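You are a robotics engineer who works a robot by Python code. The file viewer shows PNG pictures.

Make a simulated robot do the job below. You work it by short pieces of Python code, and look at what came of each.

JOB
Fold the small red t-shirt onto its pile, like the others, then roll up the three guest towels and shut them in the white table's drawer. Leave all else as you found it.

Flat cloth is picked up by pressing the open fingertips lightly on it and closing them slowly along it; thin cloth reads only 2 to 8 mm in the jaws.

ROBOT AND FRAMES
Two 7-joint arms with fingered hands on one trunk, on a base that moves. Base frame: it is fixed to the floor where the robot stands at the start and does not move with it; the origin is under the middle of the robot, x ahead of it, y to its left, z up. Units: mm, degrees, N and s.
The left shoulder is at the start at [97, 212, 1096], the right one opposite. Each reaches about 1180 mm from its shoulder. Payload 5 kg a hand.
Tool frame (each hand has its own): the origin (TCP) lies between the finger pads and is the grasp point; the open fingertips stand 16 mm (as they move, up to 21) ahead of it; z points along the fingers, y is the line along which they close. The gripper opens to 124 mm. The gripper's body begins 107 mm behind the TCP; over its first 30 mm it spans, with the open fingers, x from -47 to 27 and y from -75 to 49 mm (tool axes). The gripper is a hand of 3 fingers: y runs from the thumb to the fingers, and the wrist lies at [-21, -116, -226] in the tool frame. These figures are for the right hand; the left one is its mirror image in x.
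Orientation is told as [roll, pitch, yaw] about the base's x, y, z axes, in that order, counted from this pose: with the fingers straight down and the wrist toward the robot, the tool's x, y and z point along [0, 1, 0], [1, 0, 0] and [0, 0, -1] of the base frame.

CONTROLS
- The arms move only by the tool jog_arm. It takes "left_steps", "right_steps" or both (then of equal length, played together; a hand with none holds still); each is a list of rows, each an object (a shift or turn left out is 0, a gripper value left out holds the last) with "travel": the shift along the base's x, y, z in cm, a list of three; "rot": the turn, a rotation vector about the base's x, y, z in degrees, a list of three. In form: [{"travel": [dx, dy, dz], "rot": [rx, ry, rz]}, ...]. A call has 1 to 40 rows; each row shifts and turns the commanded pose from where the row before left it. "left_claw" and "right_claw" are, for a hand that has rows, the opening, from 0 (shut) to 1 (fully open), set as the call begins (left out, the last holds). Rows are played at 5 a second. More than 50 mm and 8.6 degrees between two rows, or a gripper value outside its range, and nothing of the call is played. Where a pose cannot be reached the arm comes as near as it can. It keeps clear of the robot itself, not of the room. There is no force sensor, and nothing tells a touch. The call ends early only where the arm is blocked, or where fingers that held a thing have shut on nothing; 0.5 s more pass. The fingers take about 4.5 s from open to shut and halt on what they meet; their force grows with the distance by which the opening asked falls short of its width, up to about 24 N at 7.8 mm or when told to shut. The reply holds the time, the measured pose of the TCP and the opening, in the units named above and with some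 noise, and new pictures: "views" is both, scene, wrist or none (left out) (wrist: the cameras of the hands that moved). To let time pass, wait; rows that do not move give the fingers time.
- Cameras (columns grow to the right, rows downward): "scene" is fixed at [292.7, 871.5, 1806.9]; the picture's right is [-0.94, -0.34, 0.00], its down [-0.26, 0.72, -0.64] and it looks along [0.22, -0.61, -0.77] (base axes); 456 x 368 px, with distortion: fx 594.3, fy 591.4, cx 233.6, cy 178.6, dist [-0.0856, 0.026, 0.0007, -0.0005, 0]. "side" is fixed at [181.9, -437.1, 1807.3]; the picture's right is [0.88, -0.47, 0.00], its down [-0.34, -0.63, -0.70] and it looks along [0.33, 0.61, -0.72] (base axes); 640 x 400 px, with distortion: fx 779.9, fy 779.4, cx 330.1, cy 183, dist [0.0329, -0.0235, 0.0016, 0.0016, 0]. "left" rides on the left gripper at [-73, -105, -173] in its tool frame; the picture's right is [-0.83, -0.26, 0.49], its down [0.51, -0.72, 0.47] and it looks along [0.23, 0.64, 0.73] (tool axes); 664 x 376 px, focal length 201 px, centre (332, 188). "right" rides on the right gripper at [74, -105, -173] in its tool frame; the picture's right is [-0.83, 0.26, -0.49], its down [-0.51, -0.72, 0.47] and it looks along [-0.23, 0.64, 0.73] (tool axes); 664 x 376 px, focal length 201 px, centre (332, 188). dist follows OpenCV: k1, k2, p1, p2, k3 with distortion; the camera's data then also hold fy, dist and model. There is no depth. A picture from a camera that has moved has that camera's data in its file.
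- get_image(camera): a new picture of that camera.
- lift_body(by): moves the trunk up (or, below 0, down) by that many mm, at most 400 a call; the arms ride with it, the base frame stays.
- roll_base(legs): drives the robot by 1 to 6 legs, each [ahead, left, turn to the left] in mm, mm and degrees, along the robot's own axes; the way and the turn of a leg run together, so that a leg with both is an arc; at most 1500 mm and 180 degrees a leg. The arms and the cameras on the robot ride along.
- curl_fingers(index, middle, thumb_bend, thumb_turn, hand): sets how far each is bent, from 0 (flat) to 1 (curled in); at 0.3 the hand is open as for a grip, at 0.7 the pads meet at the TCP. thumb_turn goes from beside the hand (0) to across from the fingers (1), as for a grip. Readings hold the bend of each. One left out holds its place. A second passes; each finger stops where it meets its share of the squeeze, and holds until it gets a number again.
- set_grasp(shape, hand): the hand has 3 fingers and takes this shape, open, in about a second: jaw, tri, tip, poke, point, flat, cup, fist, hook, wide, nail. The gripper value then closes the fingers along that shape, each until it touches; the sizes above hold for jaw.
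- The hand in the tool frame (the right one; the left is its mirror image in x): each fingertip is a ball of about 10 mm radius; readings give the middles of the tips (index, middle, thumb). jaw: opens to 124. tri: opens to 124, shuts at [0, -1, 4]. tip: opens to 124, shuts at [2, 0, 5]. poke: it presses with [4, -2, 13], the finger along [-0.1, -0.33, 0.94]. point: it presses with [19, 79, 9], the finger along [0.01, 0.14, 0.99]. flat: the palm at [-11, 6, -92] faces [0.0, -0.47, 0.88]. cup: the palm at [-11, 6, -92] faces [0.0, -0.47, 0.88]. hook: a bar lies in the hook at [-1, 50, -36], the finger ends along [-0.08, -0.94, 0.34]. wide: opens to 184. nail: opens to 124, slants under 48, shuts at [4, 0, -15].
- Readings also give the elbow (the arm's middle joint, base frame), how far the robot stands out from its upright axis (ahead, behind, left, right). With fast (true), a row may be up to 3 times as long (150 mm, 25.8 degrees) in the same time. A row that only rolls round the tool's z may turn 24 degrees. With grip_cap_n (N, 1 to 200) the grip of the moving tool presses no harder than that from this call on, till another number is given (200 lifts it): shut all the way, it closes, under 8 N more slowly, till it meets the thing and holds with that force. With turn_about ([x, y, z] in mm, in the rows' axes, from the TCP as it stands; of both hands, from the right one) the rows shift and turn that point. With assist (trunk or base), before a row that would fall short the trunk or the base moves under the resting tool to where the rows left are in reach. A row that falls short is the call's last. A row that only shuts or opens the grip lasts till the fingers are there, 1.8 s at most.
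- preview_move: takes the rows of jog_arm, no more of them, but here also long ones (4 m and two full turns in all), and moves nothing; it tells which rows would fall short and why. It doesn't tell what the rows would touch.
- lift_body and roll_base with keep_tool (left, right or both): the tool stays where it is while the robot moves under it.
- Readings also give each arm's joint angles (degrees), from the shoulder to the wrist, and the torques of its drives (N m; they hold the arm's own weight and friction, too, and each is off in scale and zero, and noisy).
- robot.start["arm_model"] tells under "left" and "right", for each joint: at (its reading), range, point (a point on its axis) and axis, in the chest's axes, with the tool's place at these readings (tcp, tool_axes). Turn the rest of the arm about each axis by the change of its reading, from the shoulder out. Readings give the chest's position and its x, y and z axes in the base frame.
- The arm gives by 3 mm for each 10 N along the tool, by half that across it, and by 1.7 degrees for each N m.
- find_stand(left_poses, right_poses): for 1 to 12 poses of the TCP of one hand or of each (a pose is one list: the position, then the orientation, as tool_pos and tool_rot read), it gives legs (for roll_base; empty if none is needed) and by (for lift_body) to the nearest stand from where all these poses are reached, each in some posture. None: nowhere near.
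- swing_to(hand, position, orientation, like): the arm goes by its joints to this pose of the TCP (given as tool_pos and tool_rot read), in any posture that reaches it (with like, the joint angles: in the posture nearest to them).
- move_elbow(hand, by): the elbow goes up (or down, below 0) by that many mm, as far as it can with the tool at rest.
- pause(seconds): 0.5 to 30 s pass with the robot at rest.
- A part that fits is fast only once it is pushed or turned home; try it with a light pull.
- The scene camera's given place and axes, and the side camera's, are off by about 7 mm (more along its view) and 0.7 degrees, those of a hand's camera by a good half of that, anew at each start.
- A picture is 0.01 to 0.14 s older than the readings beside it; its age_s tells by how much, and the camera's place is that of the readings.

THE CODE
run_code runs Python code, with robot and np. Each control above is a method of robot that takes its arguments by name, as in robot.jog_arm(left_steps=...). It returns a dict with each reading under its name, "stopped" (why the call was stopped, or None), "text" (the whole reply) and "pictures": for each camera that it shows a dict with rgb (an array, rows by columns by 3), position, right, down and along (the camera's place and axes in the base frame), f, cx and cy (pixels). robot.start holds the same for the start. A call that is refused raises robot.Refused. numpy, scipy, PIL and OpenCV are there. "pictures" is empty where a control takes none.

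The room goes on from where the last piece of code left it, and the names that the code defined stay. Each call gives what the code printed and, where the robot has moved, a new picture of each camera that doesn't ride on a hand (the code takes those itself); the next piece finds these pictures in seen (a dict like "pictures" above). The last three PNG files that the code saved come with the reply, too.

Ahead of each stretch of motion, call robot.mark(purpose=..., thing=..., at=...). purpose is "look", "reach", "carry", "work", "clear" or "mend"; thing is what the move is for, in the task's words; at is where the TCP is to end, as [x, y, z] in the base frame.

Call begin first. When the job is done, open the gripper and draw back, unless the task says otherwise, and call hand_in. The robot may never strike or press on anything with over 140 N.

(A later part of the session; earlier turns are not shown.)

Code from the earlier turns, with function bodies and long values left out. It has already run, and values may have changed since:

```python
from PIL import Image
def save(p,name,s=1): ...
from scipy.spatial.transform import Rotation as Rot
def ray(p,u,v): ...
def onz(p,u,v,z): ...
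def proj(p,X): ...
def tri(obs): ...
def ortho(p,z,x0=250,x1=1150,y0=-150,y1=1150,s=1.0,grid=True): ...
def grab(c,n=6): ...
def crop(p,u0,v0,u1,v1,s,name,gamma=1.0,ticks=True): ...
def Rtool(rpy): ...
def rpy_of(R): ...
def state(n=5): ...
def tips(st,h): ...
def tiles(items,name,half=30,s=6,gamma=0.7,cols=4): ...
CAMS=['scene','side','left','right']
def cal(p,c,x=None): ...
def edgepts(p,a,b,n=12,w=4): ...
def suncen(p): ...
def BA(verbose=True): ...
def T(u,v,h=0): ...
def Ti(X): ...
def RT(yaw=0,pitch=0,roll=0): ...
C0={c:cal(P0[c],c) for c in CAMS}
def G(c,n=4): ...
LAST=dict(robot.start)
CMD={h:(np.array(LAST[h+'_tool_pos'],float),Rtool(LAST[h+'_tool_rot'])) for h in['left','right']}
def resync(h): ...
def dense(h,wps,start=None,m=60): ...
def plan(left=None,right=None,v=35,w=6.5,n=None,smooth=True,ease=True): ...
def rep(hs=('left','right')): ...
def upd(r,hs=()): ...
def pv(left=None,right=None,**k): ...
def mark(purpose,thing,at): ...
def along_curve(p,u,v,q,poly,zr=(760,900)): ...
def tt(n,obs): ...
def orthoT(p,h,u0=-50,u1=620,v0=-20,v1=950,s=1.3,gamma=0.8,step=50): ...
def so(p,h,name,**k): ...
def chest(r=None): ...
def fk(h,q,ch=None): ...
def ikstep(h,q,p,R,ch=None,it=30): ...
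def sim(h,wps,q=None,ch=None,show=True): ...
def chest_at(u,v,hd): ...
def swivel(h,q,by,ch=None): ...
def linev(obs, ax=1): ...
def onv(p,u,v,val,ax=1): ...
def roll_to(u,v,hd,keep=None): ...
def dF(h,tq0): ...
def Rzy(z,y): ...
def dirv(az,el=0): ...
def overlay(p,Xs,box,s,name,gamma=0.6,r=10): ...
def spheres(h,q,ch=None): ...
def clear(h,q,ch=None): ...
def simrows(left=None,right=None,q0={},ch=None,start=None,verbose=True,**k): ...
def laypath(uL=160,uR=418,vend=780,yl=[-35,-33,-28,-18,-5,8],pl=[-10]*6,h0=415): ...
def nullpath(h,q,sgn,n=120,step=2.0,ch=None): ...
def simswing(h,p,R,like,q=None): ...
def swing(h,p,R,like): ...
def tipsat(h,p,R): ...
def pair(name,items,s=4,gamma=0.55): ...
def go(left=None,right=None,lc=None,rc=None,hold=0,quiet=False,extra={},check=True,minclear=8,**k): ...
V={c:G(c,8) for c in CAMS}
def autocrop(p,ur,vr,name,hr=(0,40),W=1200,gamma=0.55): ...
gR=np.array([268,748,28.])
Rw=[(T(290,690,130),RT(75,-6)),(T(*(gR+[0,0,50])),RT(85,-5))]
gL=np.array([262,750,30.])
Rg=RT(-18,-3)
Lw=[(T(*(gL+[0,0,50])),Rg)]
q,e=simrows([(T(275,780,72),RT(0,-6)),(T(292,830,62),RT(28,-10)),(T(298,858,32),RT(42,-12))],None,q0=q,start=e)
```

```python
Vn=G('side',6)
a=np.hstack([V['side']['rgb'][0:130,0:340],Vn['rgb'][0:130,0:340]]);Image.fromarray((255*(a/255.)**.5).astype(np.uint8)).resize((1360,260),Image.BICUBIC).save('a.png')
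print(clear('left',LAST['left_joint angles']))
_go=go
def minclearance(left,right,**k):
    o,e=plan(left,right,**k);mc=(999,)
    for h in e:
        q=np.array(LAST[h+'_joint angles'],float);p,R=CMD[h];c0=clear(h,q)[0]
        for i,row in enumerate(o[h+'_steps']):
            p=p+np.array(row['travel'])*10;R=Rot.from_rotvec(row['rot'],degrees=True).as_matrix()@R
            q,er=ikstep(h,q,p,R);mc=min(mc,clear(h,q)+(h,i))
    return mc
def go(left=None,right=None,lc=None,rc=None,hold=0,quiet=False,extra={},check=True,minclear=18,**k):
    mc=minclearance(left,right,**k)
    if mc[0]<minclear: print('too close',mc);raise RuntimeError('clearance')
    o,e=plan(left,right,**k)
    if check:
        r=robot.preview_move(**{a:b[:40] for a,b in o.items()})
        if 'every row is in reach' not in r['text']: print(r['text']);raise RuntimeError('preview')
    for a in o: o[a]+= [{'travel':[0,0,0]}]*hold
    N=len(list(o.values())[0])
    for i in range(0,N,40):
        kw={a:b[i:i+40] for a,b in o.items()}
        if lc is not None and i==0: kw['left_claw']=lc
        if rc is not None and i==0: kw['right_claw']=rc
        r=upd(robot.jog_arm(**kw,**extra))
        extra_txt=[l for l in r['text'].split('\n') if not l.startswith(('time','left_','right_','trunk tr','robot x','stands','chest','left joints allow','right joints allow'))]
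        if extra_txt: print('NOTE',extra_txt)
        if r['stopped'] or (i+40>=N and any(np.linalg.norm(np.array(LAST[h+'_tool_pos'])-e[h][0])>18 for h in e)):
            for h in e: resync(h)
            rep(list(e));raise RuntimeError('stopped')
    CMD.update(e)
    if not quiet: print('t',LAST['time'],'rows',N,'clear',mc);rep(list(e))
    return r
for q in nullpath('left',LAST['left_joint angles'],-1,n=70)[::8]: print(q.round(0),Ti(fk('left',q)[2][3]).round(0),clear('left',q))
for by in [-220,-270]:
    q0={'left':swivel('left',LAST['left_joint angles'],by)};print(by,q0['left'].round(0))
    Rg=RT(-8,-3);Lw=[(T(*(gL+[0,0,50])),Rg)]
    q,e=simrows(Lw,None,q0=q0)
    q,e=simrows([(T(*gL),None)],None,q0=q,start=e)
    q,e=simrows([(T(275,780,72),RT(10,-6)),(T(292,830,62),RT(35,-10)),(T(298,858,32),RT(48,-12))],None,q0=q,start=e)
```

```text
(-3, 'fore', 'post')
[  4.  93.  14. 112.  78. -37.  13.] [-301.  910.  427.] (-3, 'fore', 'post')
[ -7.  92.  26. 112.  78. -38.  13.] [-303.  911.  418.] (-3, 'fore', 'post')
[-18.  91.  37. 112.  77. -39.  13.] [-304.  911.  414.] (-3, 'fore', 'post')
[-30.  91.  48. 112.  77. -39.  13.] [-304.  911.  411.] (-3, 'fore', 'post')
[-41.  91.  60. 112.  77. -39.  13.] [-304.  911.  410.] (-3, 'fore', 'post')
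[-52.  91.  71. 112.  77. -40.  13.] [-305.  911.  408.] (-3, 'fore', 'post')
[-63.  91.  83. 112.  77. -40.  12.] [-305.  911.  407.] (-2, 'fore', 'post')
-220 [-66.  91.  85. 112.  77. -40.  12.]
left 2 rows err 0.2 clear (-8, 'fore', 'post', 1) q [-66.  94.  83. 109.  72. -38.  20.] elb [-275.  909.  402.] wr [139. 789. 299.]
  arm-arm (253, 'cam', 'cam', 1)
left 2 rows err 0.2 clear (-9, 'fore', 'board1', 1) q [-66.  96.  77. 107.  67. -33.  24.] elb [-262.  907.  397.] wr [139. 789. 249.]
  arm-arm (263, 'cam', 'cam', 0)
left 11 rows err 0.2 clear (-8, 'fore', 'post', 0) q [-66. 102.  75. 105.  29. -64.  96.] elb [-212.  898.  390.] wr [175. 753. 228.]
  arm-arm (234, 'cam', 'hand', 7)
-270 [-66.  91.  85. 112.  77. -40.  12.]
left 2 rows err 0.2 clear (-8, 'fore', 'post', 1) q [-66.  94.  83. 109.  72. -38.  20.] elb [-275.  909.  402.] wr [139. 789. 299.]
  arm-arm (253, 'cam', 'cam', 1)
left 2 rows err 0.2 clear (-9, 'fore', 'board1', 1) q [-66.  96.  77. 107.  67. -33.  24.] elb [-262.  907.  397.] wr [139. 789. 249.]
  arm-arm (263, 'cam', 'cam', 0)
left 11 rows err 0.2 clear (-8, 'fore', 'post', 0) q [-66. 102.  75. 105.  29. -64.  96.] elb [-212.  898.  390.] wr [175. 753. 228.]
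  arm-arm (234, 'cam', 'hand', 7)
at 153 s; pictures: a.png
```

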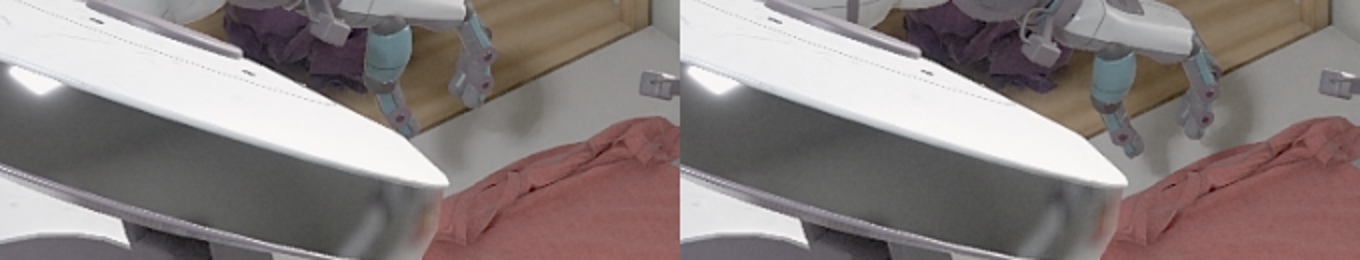

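```python
Rg=RT(-8,-3)
for like in [[30,48,10,105,50,-62,8],[25,40,20,105,42,-70,5]]:
    q1=simswing('left',T(*(gL+[0,0,50])),Rg,like)
    st={'left':(T(*(gL+[0,0,50])),Rg),'right':CMD['right']}
    q,e=simrows([(T(*gL),None)],None,q0={'left':q1},start=st)
    q,e=simrows([(T(275,780,72),RT(10,-6)),(T(292,830,62),RT(35,-10)),(T(298,858,32),RT(48,-12))],None,q0=q,start=e)
```

```text
swing to [ 37.  56.   6. 109.  59. -71.   2.] err 0.0
   [237. 748. 106.] elb [-300.  910.  429.] (-3, 'fore', 'post')
   [233. 765. 106.] elb [-316.  910.  396.] (-3, 'fore', 'post')
   [231. 777. 104.] elb [-326.  908.  361.] (-2, 'fore', 'post')
   [231. 784. 100.] elb [-331.  902.  325.] (0, 'fore', 'post')
   [232. 786.  95.] elb [-331.  894.  288.] (1, 'fore', 'board1')
   [236. 784.  90.] elb [-325.  882.  252.] (2, 'fore', 'board1')
   [242. 777.  85.] elb [-315.  869.  218.] (5, 'fore', 'board1')
   [251. 766.  82.] elb [-299.  852.  185.] (10, 'fore', 'post')
   [262. 750.  80.] elb [-278.  833.  156.] (20, 'fore', 'post')
left 2 rows err 0.0 clear (11, 'elbow', 'towels', 1) q [ 34.  54.   5. 107.  56. -67.   0.] elb [-289.  821.  136.] wr [139. 789. 249.]
  arm-arm (263, 'cam', 'cam', 0)
left 11 rows err 0.0 clear (-47, 'elbow', 'towels', 10) q [ 41.  43.   4. 105.   8. -81.  48.] elb [-242.  764.   78.] wr [175. 753. 228.]
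  arm-arm (234, 'cam', 'hand', 7)
swing to [ 39.  48.  11. 109.  54. -79.  -3.] err 0.0
   [237. 748. 106.] elb [-300.  910.  429.] (-3, 'fore', 'post')
   [233. 768. 107.] elb [-319.  910.  389.] (-3, 'fore', 'post')
   [231. 782. 106.] elb [-331.  906.  346.] (0, 'fore', 'post')
   [230. 790. 102.] elb [-336.  897.  302.] (2, 'fore', 'board1')
   [231. 793.  97.] elb [-334.  884.  258.] (4, 'fore', 'board1')
   [235. 791.  91.] elb [-325.  868.  216.] (6, 'fore', 'board1')
   [242. 783.  86.] elb [-309.  847.  176.] (10, 'fore', 'post')
   [251. 769.  82.] elb [-288.  823.  139.] (14, 'elbow', 'towels')
   [262. 750.  80.] elb [-261.  795.  108.] (-17, 'elbow', 'towels')
left 2 rows err 0.0 clear (-35, 'elbow', 'towels', 1) q [ 36.  46.  10. 107.  52. -74.  -5.] elb [-275.  781.   90.] wr [139. 789. 249.]
  arm-arm (263, 'cam', 'cam', 0)
left 11 rows err 0.0 clear (-80, 'elbow', 'towels', 10) q [ 42.  36.   9. 105.   4. -82.  40.] elb [-227.  721.   44.] wr [175. 753. 228.]
  arm-arm (234, 'cam', 'hand', 7)
at 153 s; pictures: none, as the robot has not moved
```

```python
gL=np.array([259,745,28.])
for y0,y1 in [(95,80),(80,70)]:
    Lw=[(T(245,742,105),RT(30,-4)),(T(*(gL+[0,0,50])),RT(y0,-4))]
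    q,e=simrows(Lw,None)
    print([clear('left',ikstep('left',LAST['left_joint angles'],T(238+i,747-i,105),RT(-12+8*i,-3.4))[0])[0] for i in range(5)])
    q,e=simrows([(T(*gL),None)],None,q0=q,start=e)
    q,e=simrows([(T(268,785,70),RT(y0,-6)),(T(278,835,60),RT(y1,-10)),(T(282,858,32),RT(y1,-12))],None,q0=q,start=e)
    q,e=simrows([(T(270,850,100),RT(y1,-10)),(T(150,740,140),RT(15,-4))],None,q0=q,start=e)
```

```text
left 18 rows err 0.2 clear (1, 'fore', 'post', 0) q [-30. 127.  34. 106.  72. -87. 143.] elb [-61. 815. 538.] wr [249. 612. 295.]
  arm-arm (98, 'wrist', 'hand', 17)
[-4, 7, 18, 28, 38]
left 2 rows err 0.0 clear (32, 'elbow', 'post', 0) q [-35. 129.  34. 105.  70. -84. 146.] elb [-41. 808. 516.] wr [249. 612. 245.]
  arm-arm (100, 'wrist', 'hand', 0)
left 7 rows err 0.0 clear (31, 'elbow', 'post', 0) q [-32. 123.  27. 101.  53. -76. 132.] elb [-80. 835. 513.] wr [233. 704. 228.]
  arm-arm (108, 'wrist', 'hand', 0)
left 14 rows err 0.1 clear (32, 'fore', 'post', 5) q [  2.  70.  31. 130.  50. -71.  43.] elb [-388.  884.  272.] wr [ 18. 727. 357.]
  arm-arm (190, 'wrist', 'hand', 1)
left 16 rows err 0.2 clear (1, 'fore', 'post', 0) q [-27. 124.  32. 111.  62. -82. 134.] elb [-87. 832. 539.] wr [215. 619. 295.]
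  arm-arm (121, 'wrist', 'hand', 15)
[-4, 7, 18, 28, 38]
left 2 rows err 0.0 clear (30, 'elbow', 'post', 1) q [-33. 125.  31. 109.  60. -78. 138.] elb [-66. 825. 519.] wr [215. 619. 245.]
  arm-arm (125, 'wrist', 'hand', 0)
left 6 rows err 0.0 clear (32, 'elbow', 'post', 0) q [-30. 120.  25. 103.  45. -71. 127.] elb [-107.  850.  510.] wr [207. 715. 228.]
  arm-arm (131, 'wrist', 'hand', 0)
left 12 rows err 0.2 clear (26, 'fore', 'post', 4) q [  2.  70.  32. 130.  50. -71.  43.] elb [-388.  884.  273.] wr [ 18. 727. 357.]
  arm-arm (202, 'cam', 'cam', 8)
at 153 s; pictures: none, as the robot has not moved
```

```python
Rg=RT(92,-4)
Lw=[(T(243,738,105),RT(30,-4)),(T(*(gL+[0,0,48])),Rg)]
mark('mend','small red t-shirt',T(*gL))
go(Lw,None,minclear=0)
V['left']=G('left',5)
overlay(V['left'],tipsat('left',T(*gL),Rg),(270,150,450,320),6,'a.png',0.55)
```

```text
t 158.1 rows 18 clear (1, 'fore', 'post', 'left', 0)
left T [260.  745.3  75.6] base [628.4 724.7 851.6] rot [0.0, -3.8, 103.6] err [ 0.9  0.5 -0.4] 0.3 w 37.8 
   tips [[-8.0, 28.9, 4.6], [16.5, 29.7, 5.0], [-0.1, -30.7, 4.2]] tip h [72.9 72.6 69.4] 
   q [-29.5, 126.5, 33.6, 107.4, 69.6, -85.6, 141.3] tq [28.65, 8.91, 18.6, -7.42, -0.51, -0.92, 0.05] elb [294.9, 730.2, 1313.8]
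at 158 s; pictures: scene, side, a.png
```

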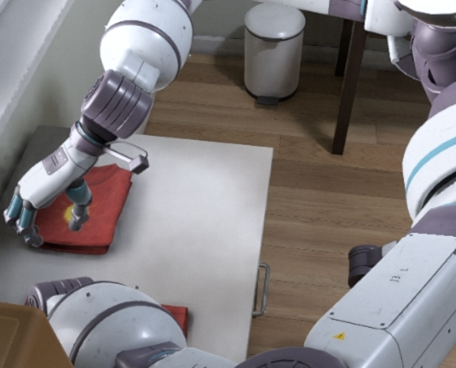

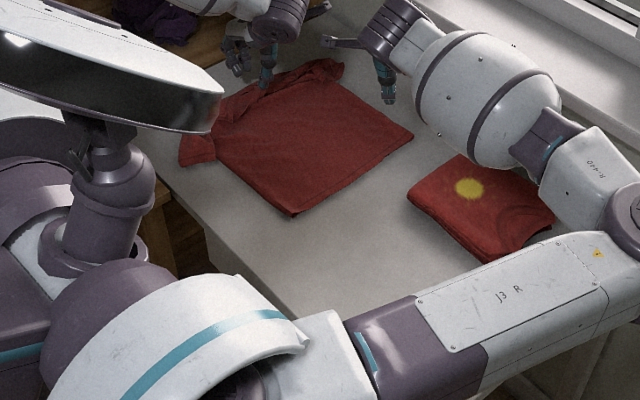

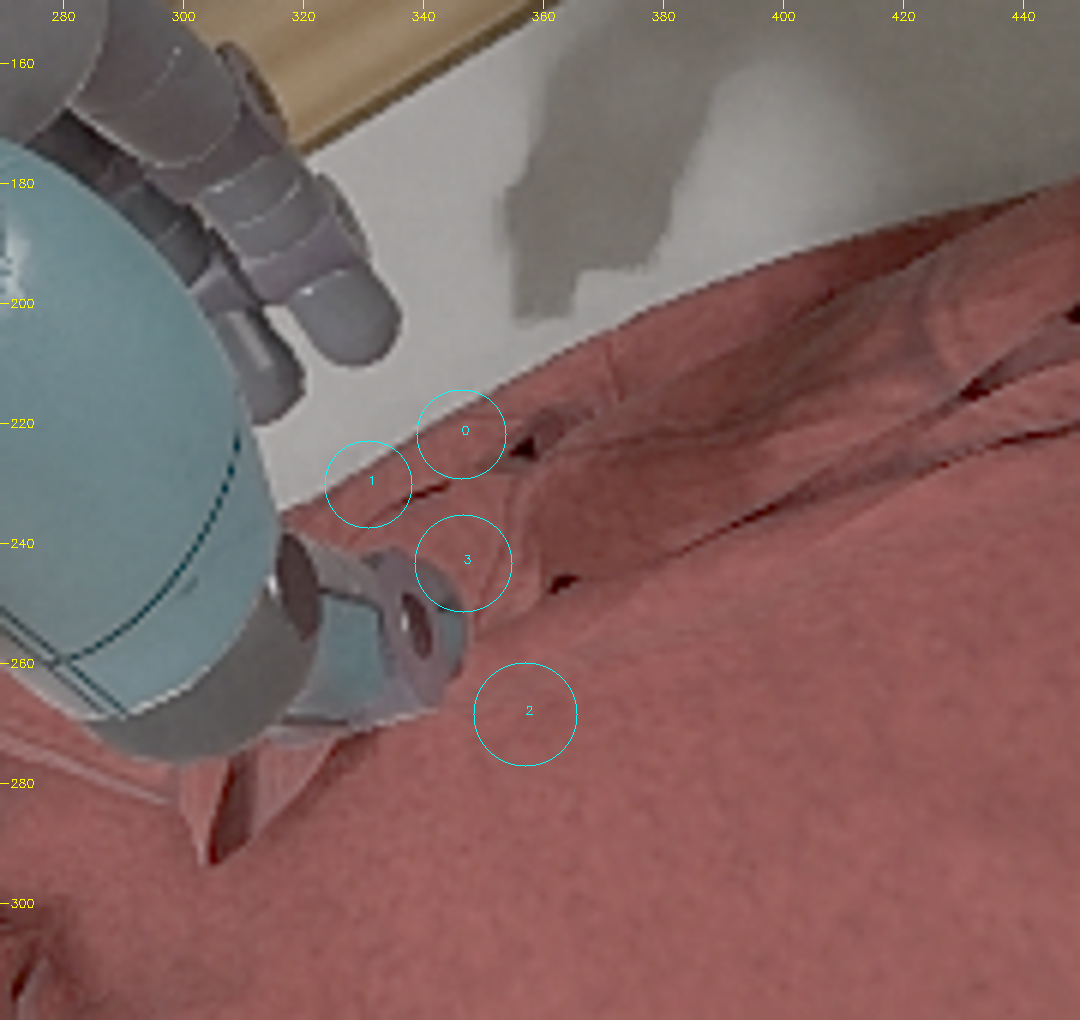

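```python
gL=np.array([259,739,28.])
mark('reach','small red t-shirt',T(*gL))
go([(T(*gL),None)],None,v=18,quiet=True)
go([(T(*gL),None)],None,lc=0,hold=1,check=False)
mark('work','small red t-shirt',T(278,850,32))
go([(T(263,765,65),RT(92,-5)),(T(270,805,68),RT(86,-8))],None,v=20)
V={c:G(c,3) for c in CAMS}
autocrop(V['right'],(120,490),(650,880),'a.png',hr=(0,60));crop(V['left'],250,130,520,376,4,'b.png',0.55)
```

```text
t 161.9 rows 2 clear (32, 'elbow', 'post', 'left', 0)
left T [259.8 739.3  27.6] base [629.5 718.8 803.6] rot [0.0, -3.8, 103.5] err [ 0.7  0.5 -0.4] 0.4 w 0.0 
   tips [[-8.0, 3.1, 5.5], [16.1, 3.1, 5.8], [2.0, -11.0, 3.8]] tip h [22.3 22.  23.1] 
   q [-34.6, 128.5, 33.4, 105.8, 68.0, -82.5, 144.7] tq [29.6, 6.77, 17.3, -6.6, -0.43, -1.0, 0.14] elb [319.0, 724.7, 1294.0]
t 163.8 rows 6 clear (32, 'elbow', 'post', 'left', 0)
left T [270.8 805.7  67.6] base [626.6 786.  843.6] rot [-0.1, -7.8, 97.6] err [ 0.6  0.8 -0.4] 0.3 w 0.0 
   tips [[-7.8, 2.8, 5.4], [16.1, 3.1, 5.8], [2.0, -11.0, 3.8]] tip h [62.6 62.2 62.3] 
   q [-28.5, 124.4, 29.4, 104.7, 61.8, -81.4, 134.9] tq [29.37, 10.37, 18.11, -7.33, -0.72, -0.97, 0.12] elb [278.1, 737.2, 1310.0]
at 165 s; pictures: scene, side, a.png, b.png
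```

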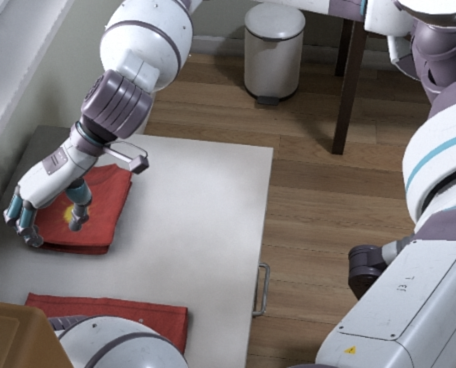

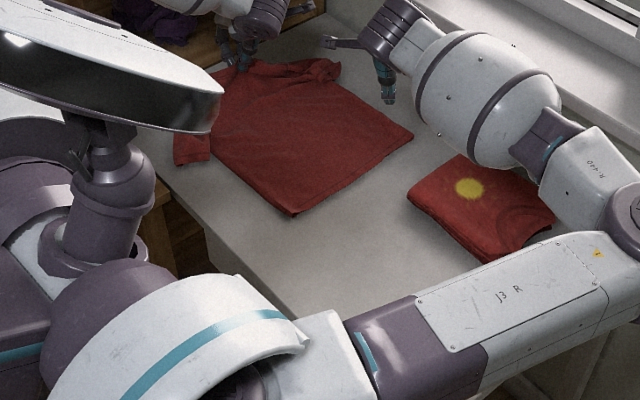

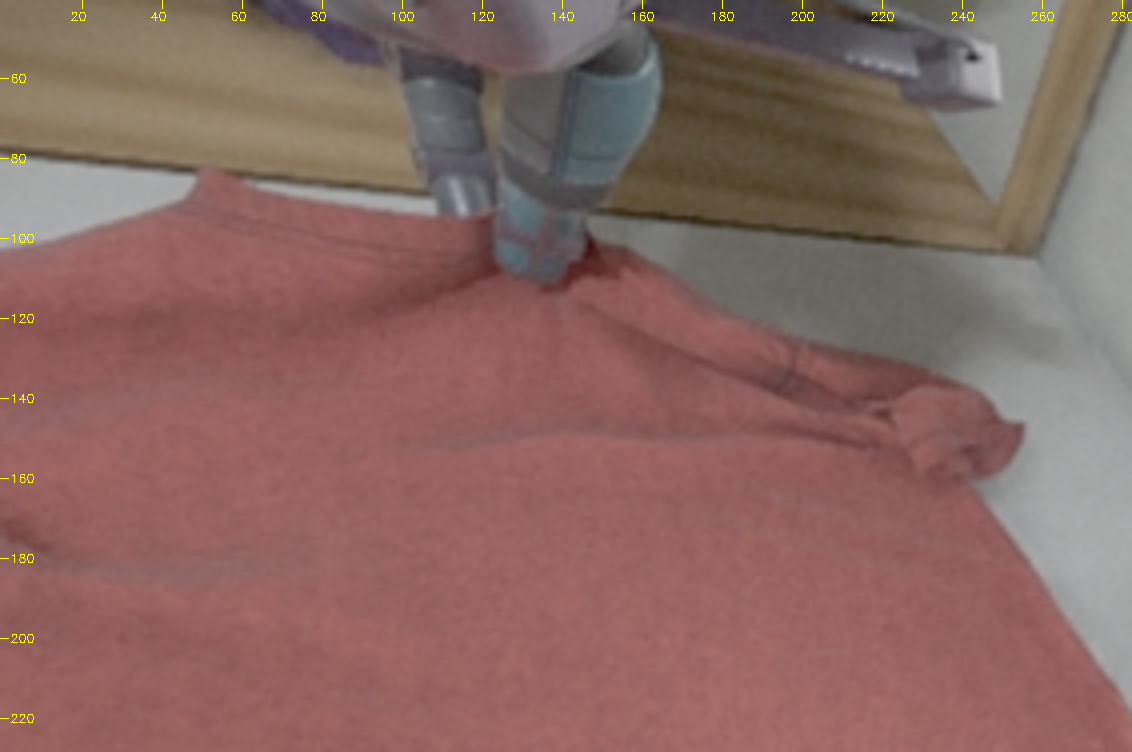

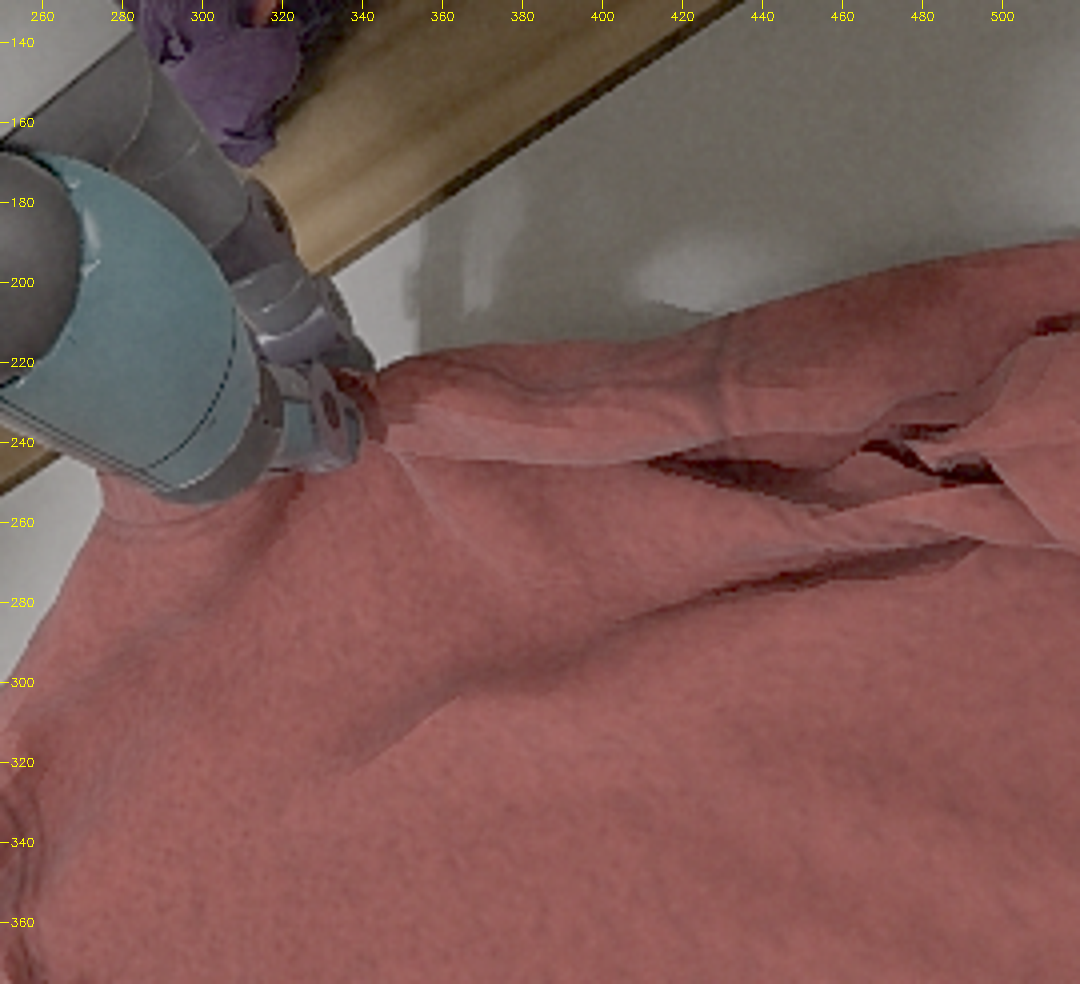

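```python
go([(T(278,842,58),RT(84,-10)),(T(283,864,30),RT(84,-12))],None,v=18)
V={c:G(c,4) for c in CAMS}
so(V['right'],8,'a.png',v0=330,v1=920,u0=0,u1=560,s=2,gamma=0.6);crop(V['left'],250,130,560,376,4,'b.png',0.55)
```

```text
t 167.1 rows 6 clear (29, 'elbow', 'post', 'left', 5)
left T [283.4 864.4  29.6] base [626.9 846.1 805.6] rot [-0.3, -12.1, 95.7] err [ 0.3  0.5 -0.4] 0.4 w 0.0 
   tips [[-7.8, 2.8, 5.4], [16.1, 3.1, 5.8], [2.0, -11.0, 3.8]] tip h [24.9 24.5 23.6] 
   q [-33.1, 124.7, 27.1, 98.5, 55.4, -76.5, 134.3] tq [28.47, 10.02, 16.86, -8.76, -0.76, -1.02, 0.14] elb [288.0, 739.1, 1289.0]
at 167 s; pictures: scene, side, a.png, b.png
```

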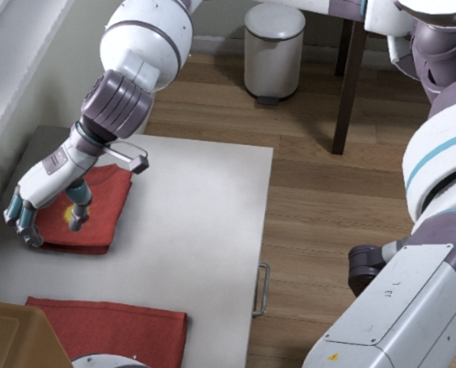

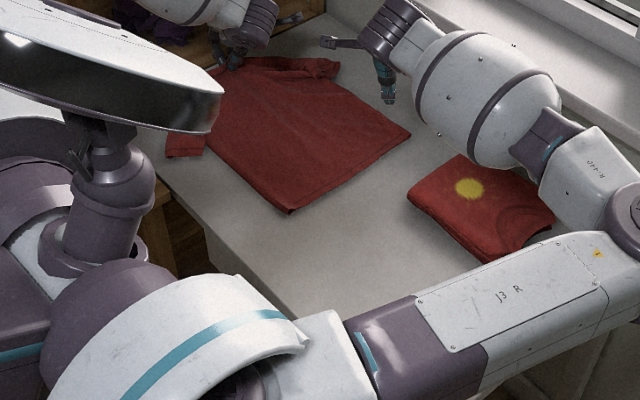

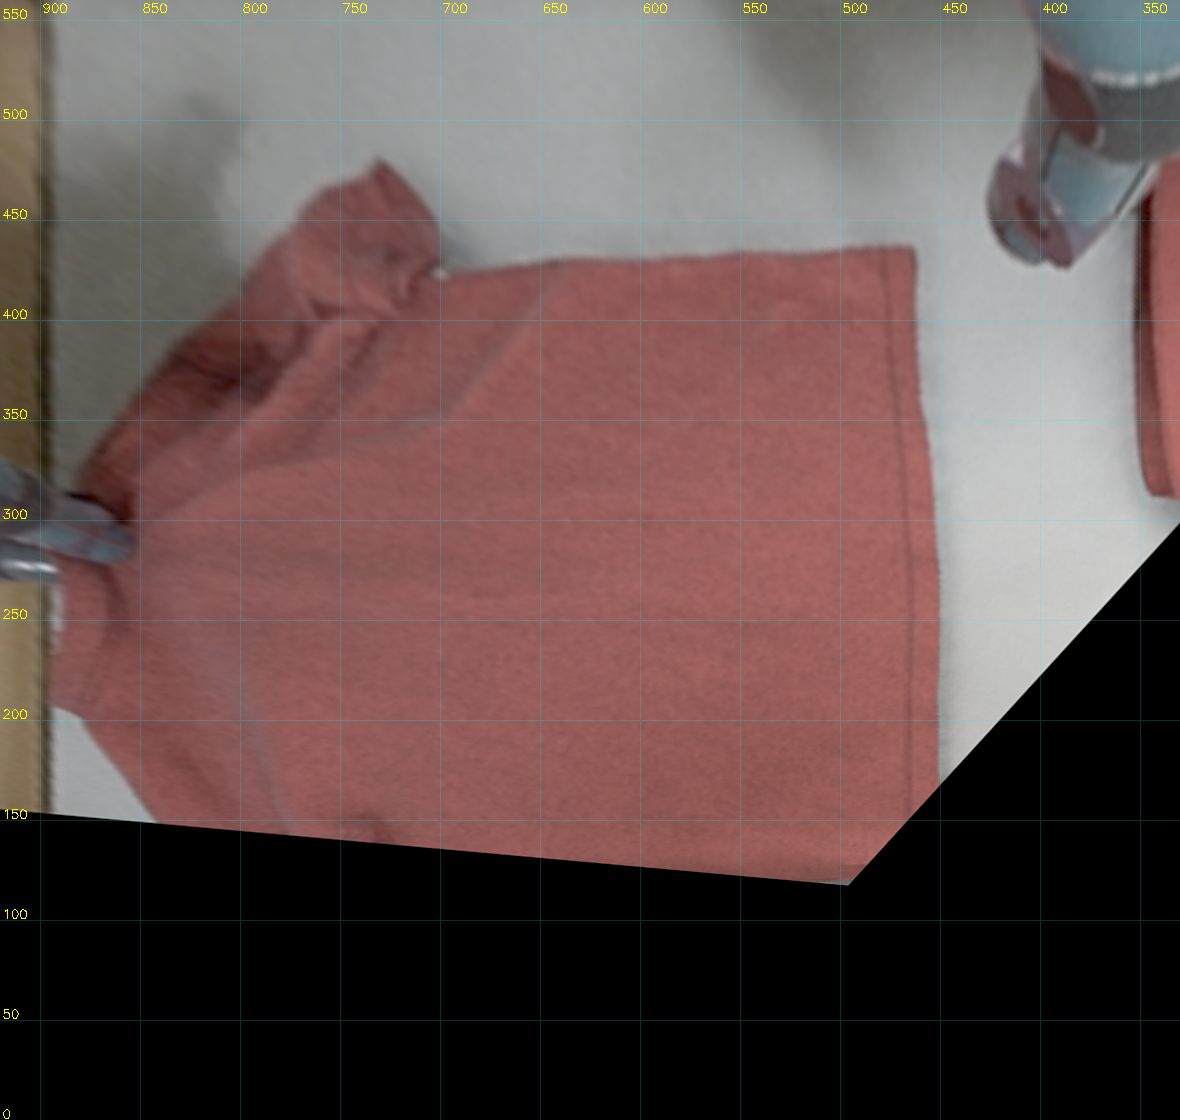

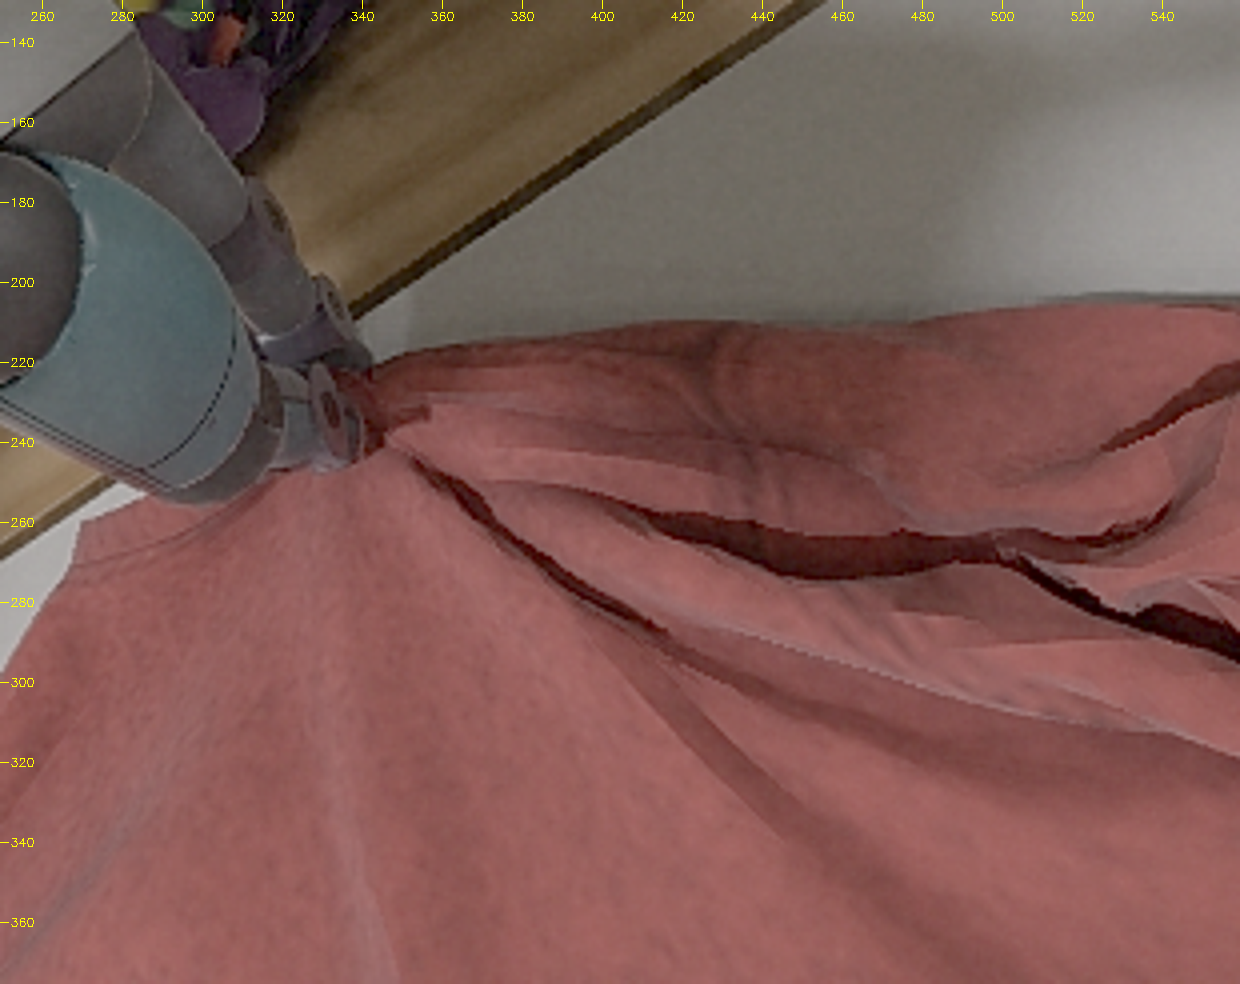

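```python
mark('clear','small red t-shirt',T(290,850,100))
go([(T(283,864,30),None)],None,lc=0.36,hold=4,quiet=True,check=False)
Lw=[(T(286,860,85),RT(82,-10)),(T(400,765,130),RT(35,-5))]
q,e=simrows(Lw,None)
mark('reach','small red t-shirt',T(450,750,30))
go(Lw,None)
V={c:G(c,8) for c in CAMS}
so(V['side'],8,'a.png',v0=400,v1=920,u0=0,u1=560,s=2,gamma=0.6);autocrop(V['left'],(330,500),(680,880),'b.png');autocrop(V['right'],(300,500),(680,890),'c.png')
```

```text
left 11 rows err 0.0 clear (32, 'elbow', 'post', 0) q [-23. 125.  29.  98.  57. -47.  90.] elb [-91. 828. 559.] wr [277. 705. 344.]
  arm-arm (134, 'cam', 'hand', 10)
t 171.8 rows 11 clear (32, 'elbow', 'post', 'left', 0)
left T [400.8 765.6 129.4] base [762.1 773.5 905.4] rot [-0.1, -4.8, 46.7] err [ 0.7  0.8 -0.6] 0.3 w 44.3 
   tips [[-8.6, 31.9, 4.7], [15.4, 32.3, 5.3], [0.5, -32.3, 4.2]] tip h [127.4 126.8 122.5] 
   q [-23.4, 124.7, 29.5, 97.3, 57.8, -47.0, 89.8] tq [29.82, 12.64, 21.71, -10.11, -0.63, 0.22, 0.19] elb [267.8, 733.0, 1334.1]
at 172 s; pictures: scene, side, a.png, b.png, c.png
```

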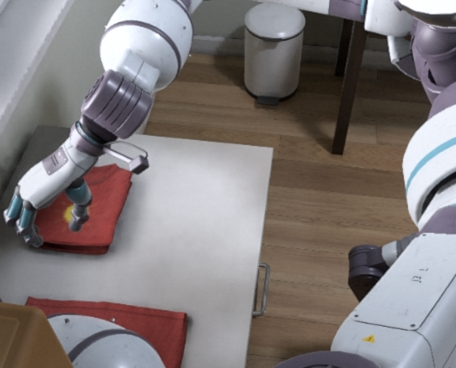

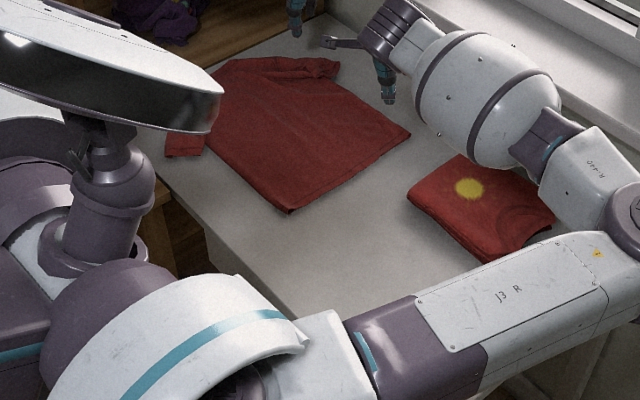

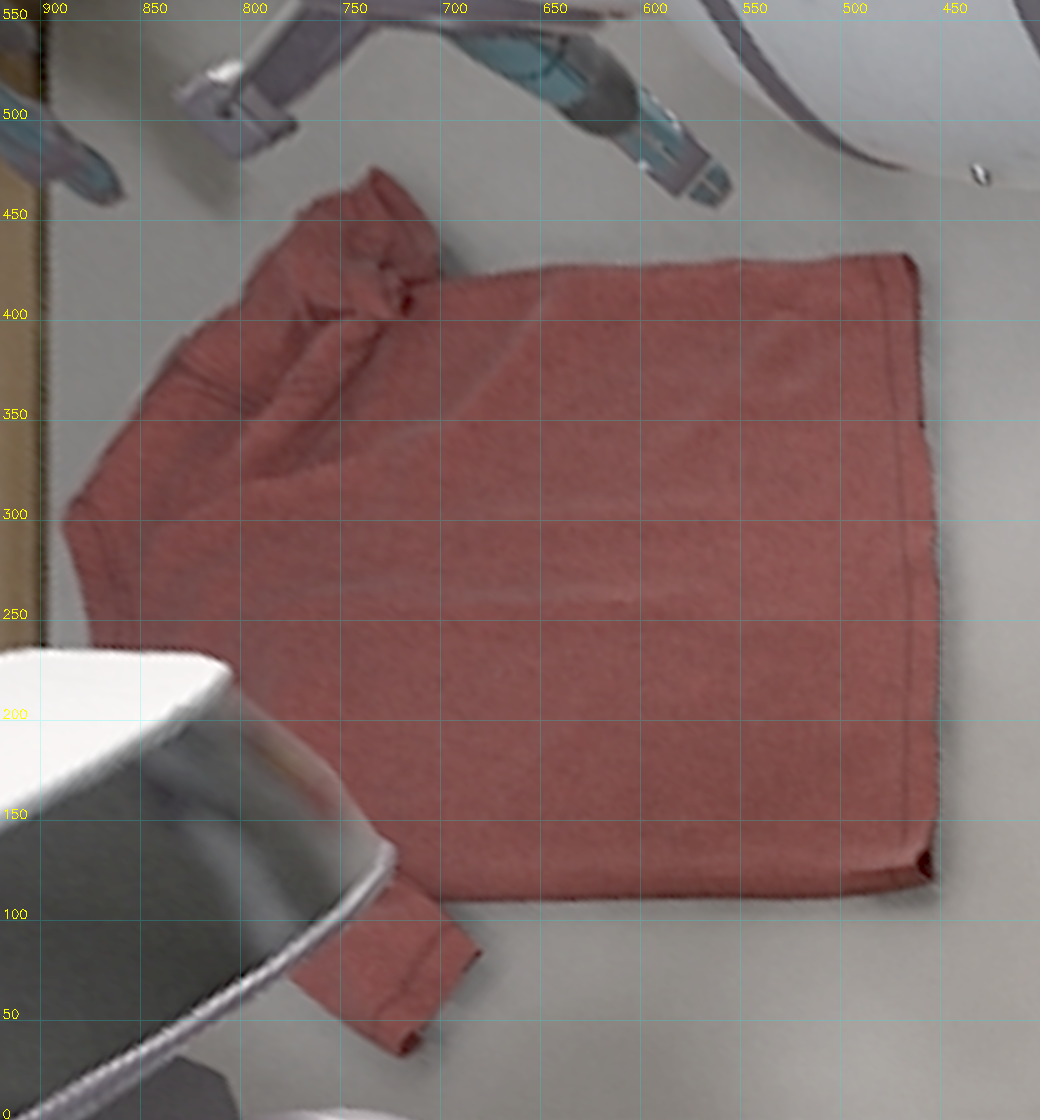

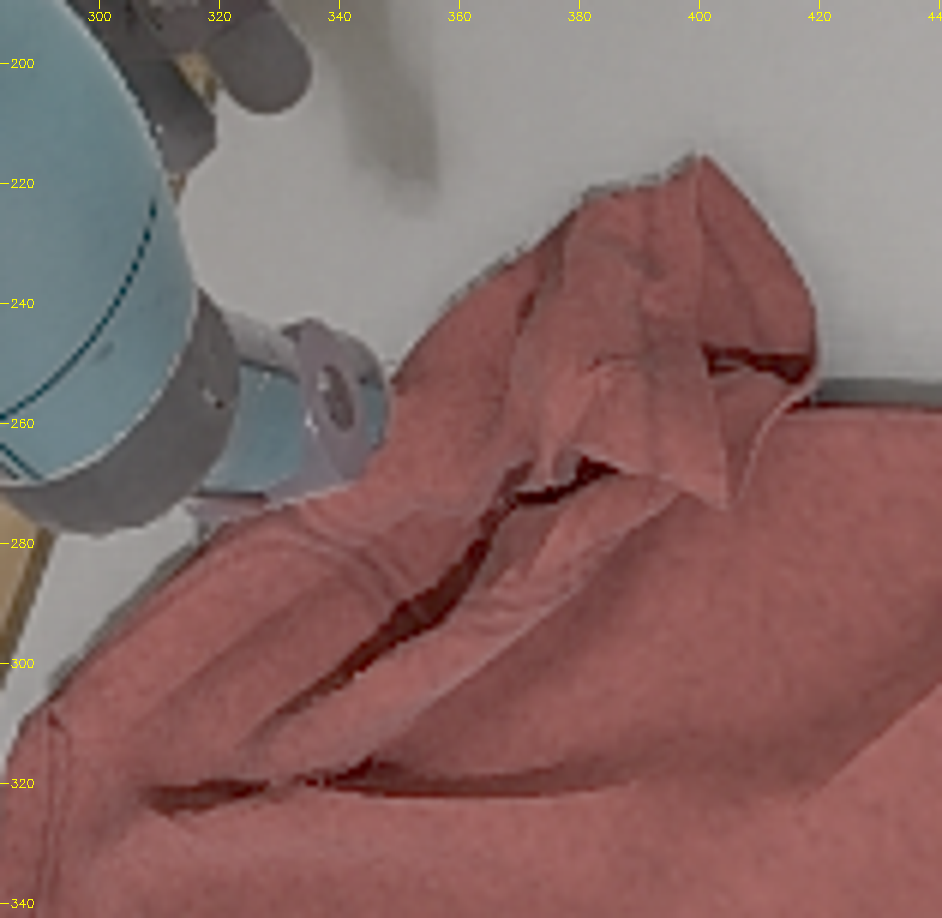

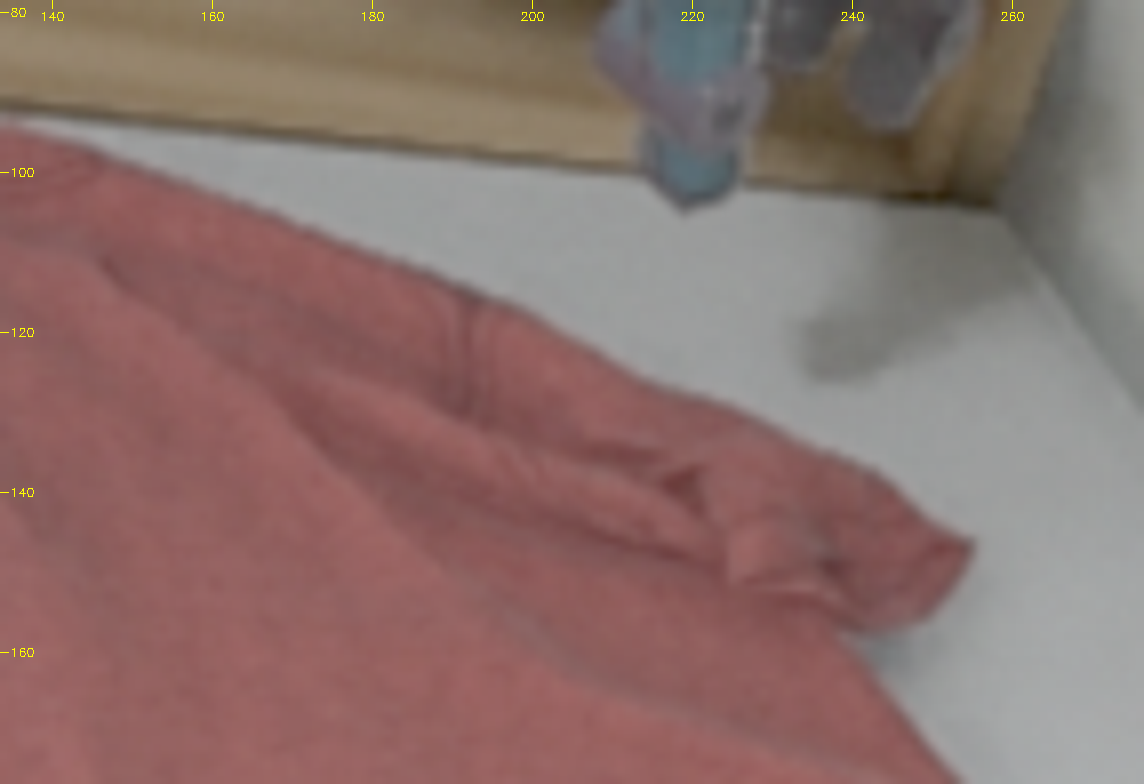

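```python
tt('far seam top',[('left',329,279),('right',192,116),('side',275,56)])
tt('slv tip',[('left',400.5,215.5),('right',255,146.5),('side',339.5,63)])
for uv in [(349,255),(358,240),(371,230),(381,222)]:
    X,e=along_curve(V['left'],*uv,V['right'],[(198,117),(214,126),(225,129),(235,135),(243,138),(250,144)],zr=(770,860));print(uv,Ti(X).round(0),e)
so(V['left'],14,'a.png',v0=650,v1=900,u0=280,u1=510,s=3.5,gamma=0.55)
a=orthoT(C0['scene'],30,u0=270,u1=530,v0=100,v1=390,s=2.2);b=orthoT(C0['right'],30,u0=270,u1=530,v0=100,v1=390,s=2.2)
Image.fromarray(np.hstack([a,b])).save('b.png')
so(V['right'],7,'c.png',v0=420,v1=720,u0=250,u1=480,s=3,gamma=0.6)
```

```text
far seam top [363. 807.  33.] [716.4 806.6 808.9] [3.9, 4.9, 1.0]
slv tip [480. 734.   2.] [846.  758.7 778.4] [1.7, 3.0, 1.6]
(349, 255) [401. 798.  18.] 0.02
(358, 240) [429. 794.   8.] 0.03
(371, 230) [449. 778.   4.] 0.0
(381, 222) [463. 762.   6.] 0.03
at 172 s; pictures: a.png, b.png, c.png
```

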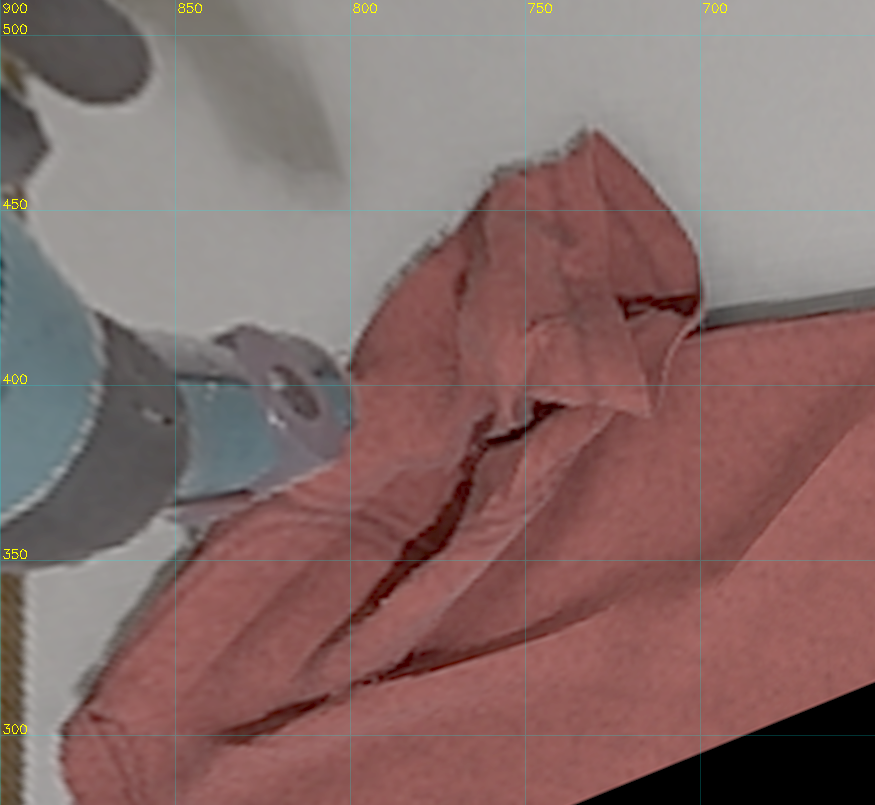

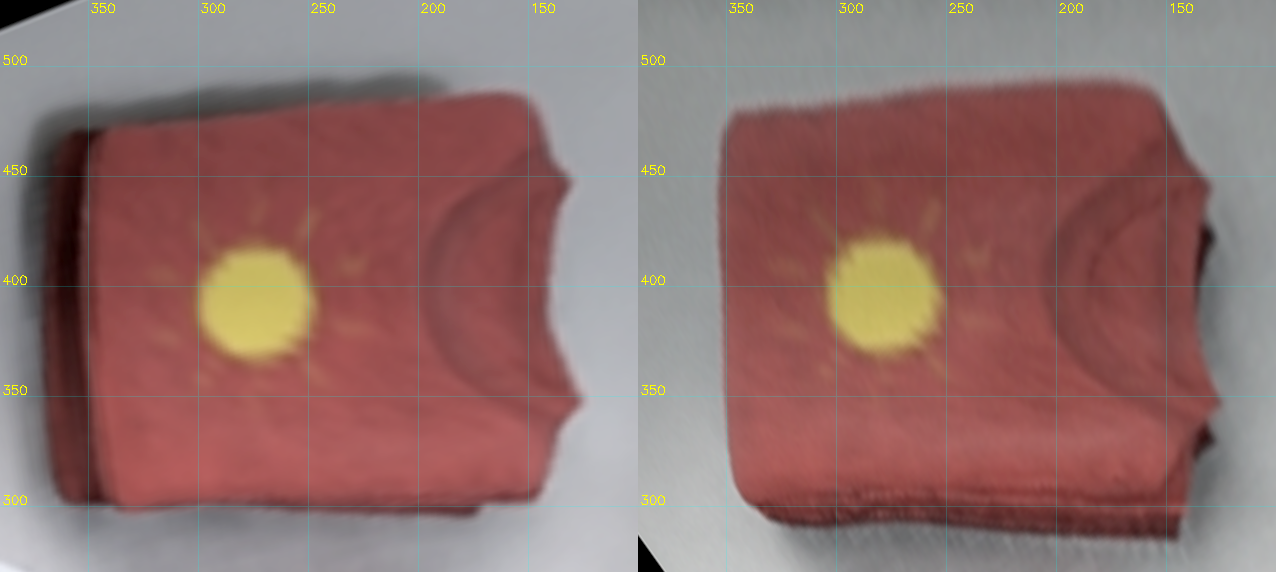

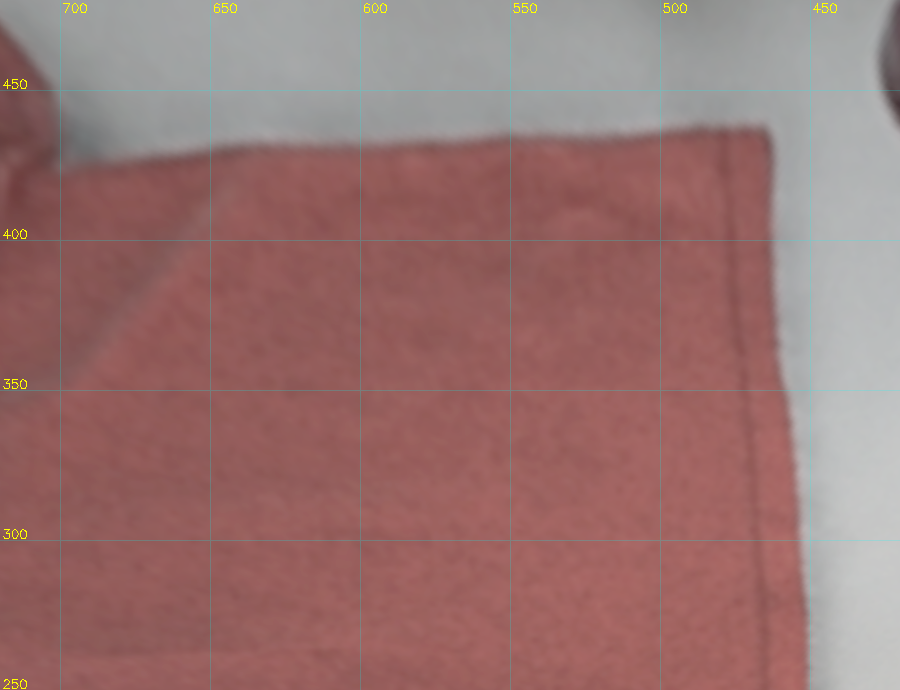

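```python
gL=np.array([446,762,24.]);RL=RT(45,-1);gR=np.array([419,502,24.]);RR=RT(88,-2)
Lw=[(T(*(gL+[0,0,45])),RL)];Rw=[(T(*(gR+[0,0,40])),RR)]
q,e=simrows(Lw,Rw)
q,e=simrows([(T(*gL),None)],[(T(*gR),None)],q0=q,start=e)
Lf=[(T(455,795,50),RT(42,-3)),(T(415,800,90),None),(T(352,800,102),None),(T(295,800,80),None),(T(257,800,38),None)]
Rf=[(T(419,520,30),None),(T(400,520,52),None),(T(362,520,62),None),(T(330,520,52),None),(T(311,520,30),None)]
q,e=simrows(Lf,Rf,q0=q,start=e)
```

```text
left 10 rows err 0.2 clear (38, 'elbow', 'post', 2) q [-34. 133.  33.  85.  66. -48.  95.] elb [-15. 783. 532.] wr [346. 692. 292.]
right 10 rows err 0.2 clear (57, 'wrist', 'sill', 9) q [109.   6. -86.  61. 101. -54. -38.] elb [173.  23. 317.] wr [436. 378. 285.]
  arm-arm (78, 'cam', 'hand', 9)
left 2 rows err 0.0 clear (48, 'hand', 'sill', 0) q [-39. 134.  33.  83.  63. -46.  99.] elb [ -1. 777. 509.] wr [346. 693. 247.]
right 2 rows err 0.0 clear (36, 'wrist', 'sill', 1) q [106.   5. -86.  59. 101. -52. -40.] elb [168.  29. 296.] wr [436. 378. 245.]
  arm-arm (76, 'cam', 'hand', 1)
left 10 rows err 0.0 clear (21, 'fore', 'post', 8) q [-20. 109.  22. 112.  42. -54. 101.] elb [-191.  886.  497.] wr [148. 731. 257.]
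right 10 rows err 0.1 clear (35, 'wrist', 'sill', 0) q [108.  10. -92.  80.  91. -46. -20.] elb [171. -14. 309.] wr [328. 396. 251.]
  arm-arm (84, 'cam', 'hand', 0)
at 172 s; pictures: none, as the robot has not moved
```

```python
mark('reach','small red t-shirt',T(*gL))
go(Lw,Rw,lc=0.33,rc=0.31,quiet=True)
V.update({c:G(c,5) for c in ['left','right']})
overlay(V['left'],tipsat('left',T(*gL),RL),(270,150,450,320),6,'a.png',0.55)
overlay(V['right'],tipsat('right',T(*gR),RR),(220,150,400,320),6,'b.png',0.55)
rep()
```

```text
left T [446.5 762.5  69.1] base [807.4 779.8 845.1] rot [-0.2, -1.0, 56.5] err [0.3 0.6 0.1] 0.4 w 41.2 
   tips [[-8.5, 29.5, 4.9], [15.5, 30.1, 5.1], [-0.3, -31.1, 3.9]] tip h [64.7 64.5 64.7] 
   q [-34.4, 133.2, 32.8, 85.2, 66.0, -47.5, 94.9] tq [34.25, 7.64, 17.85, -12.1, -0.58, 0.11, 0.15] elb [351.1, 706.0, 1307.9]
right T [419.6 501.3  63.7] base [834.7 518.6 839.7] rot [0.0, -1.9, 99.6] err [ 0.7 -0.6 -0.3] 0.3 w 37.5 
   tips [[7.6, 29.1, 4.6], [-16.2, 29.5, 5.2], [0.1, -30.1, 4.0]] tip h [60.1 59.5 58.7] 
   q [108.5, 5.6, -85.6, 60.6, 100.6, -54.1, -37.8] tq [68.17, -1.11, 21.89, 5.29, 0.53, 0.76, -0.12] elb [691.0, 0.0, 1093.0]
at 174 s; pictures: scene, side, a.png, b.png
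```

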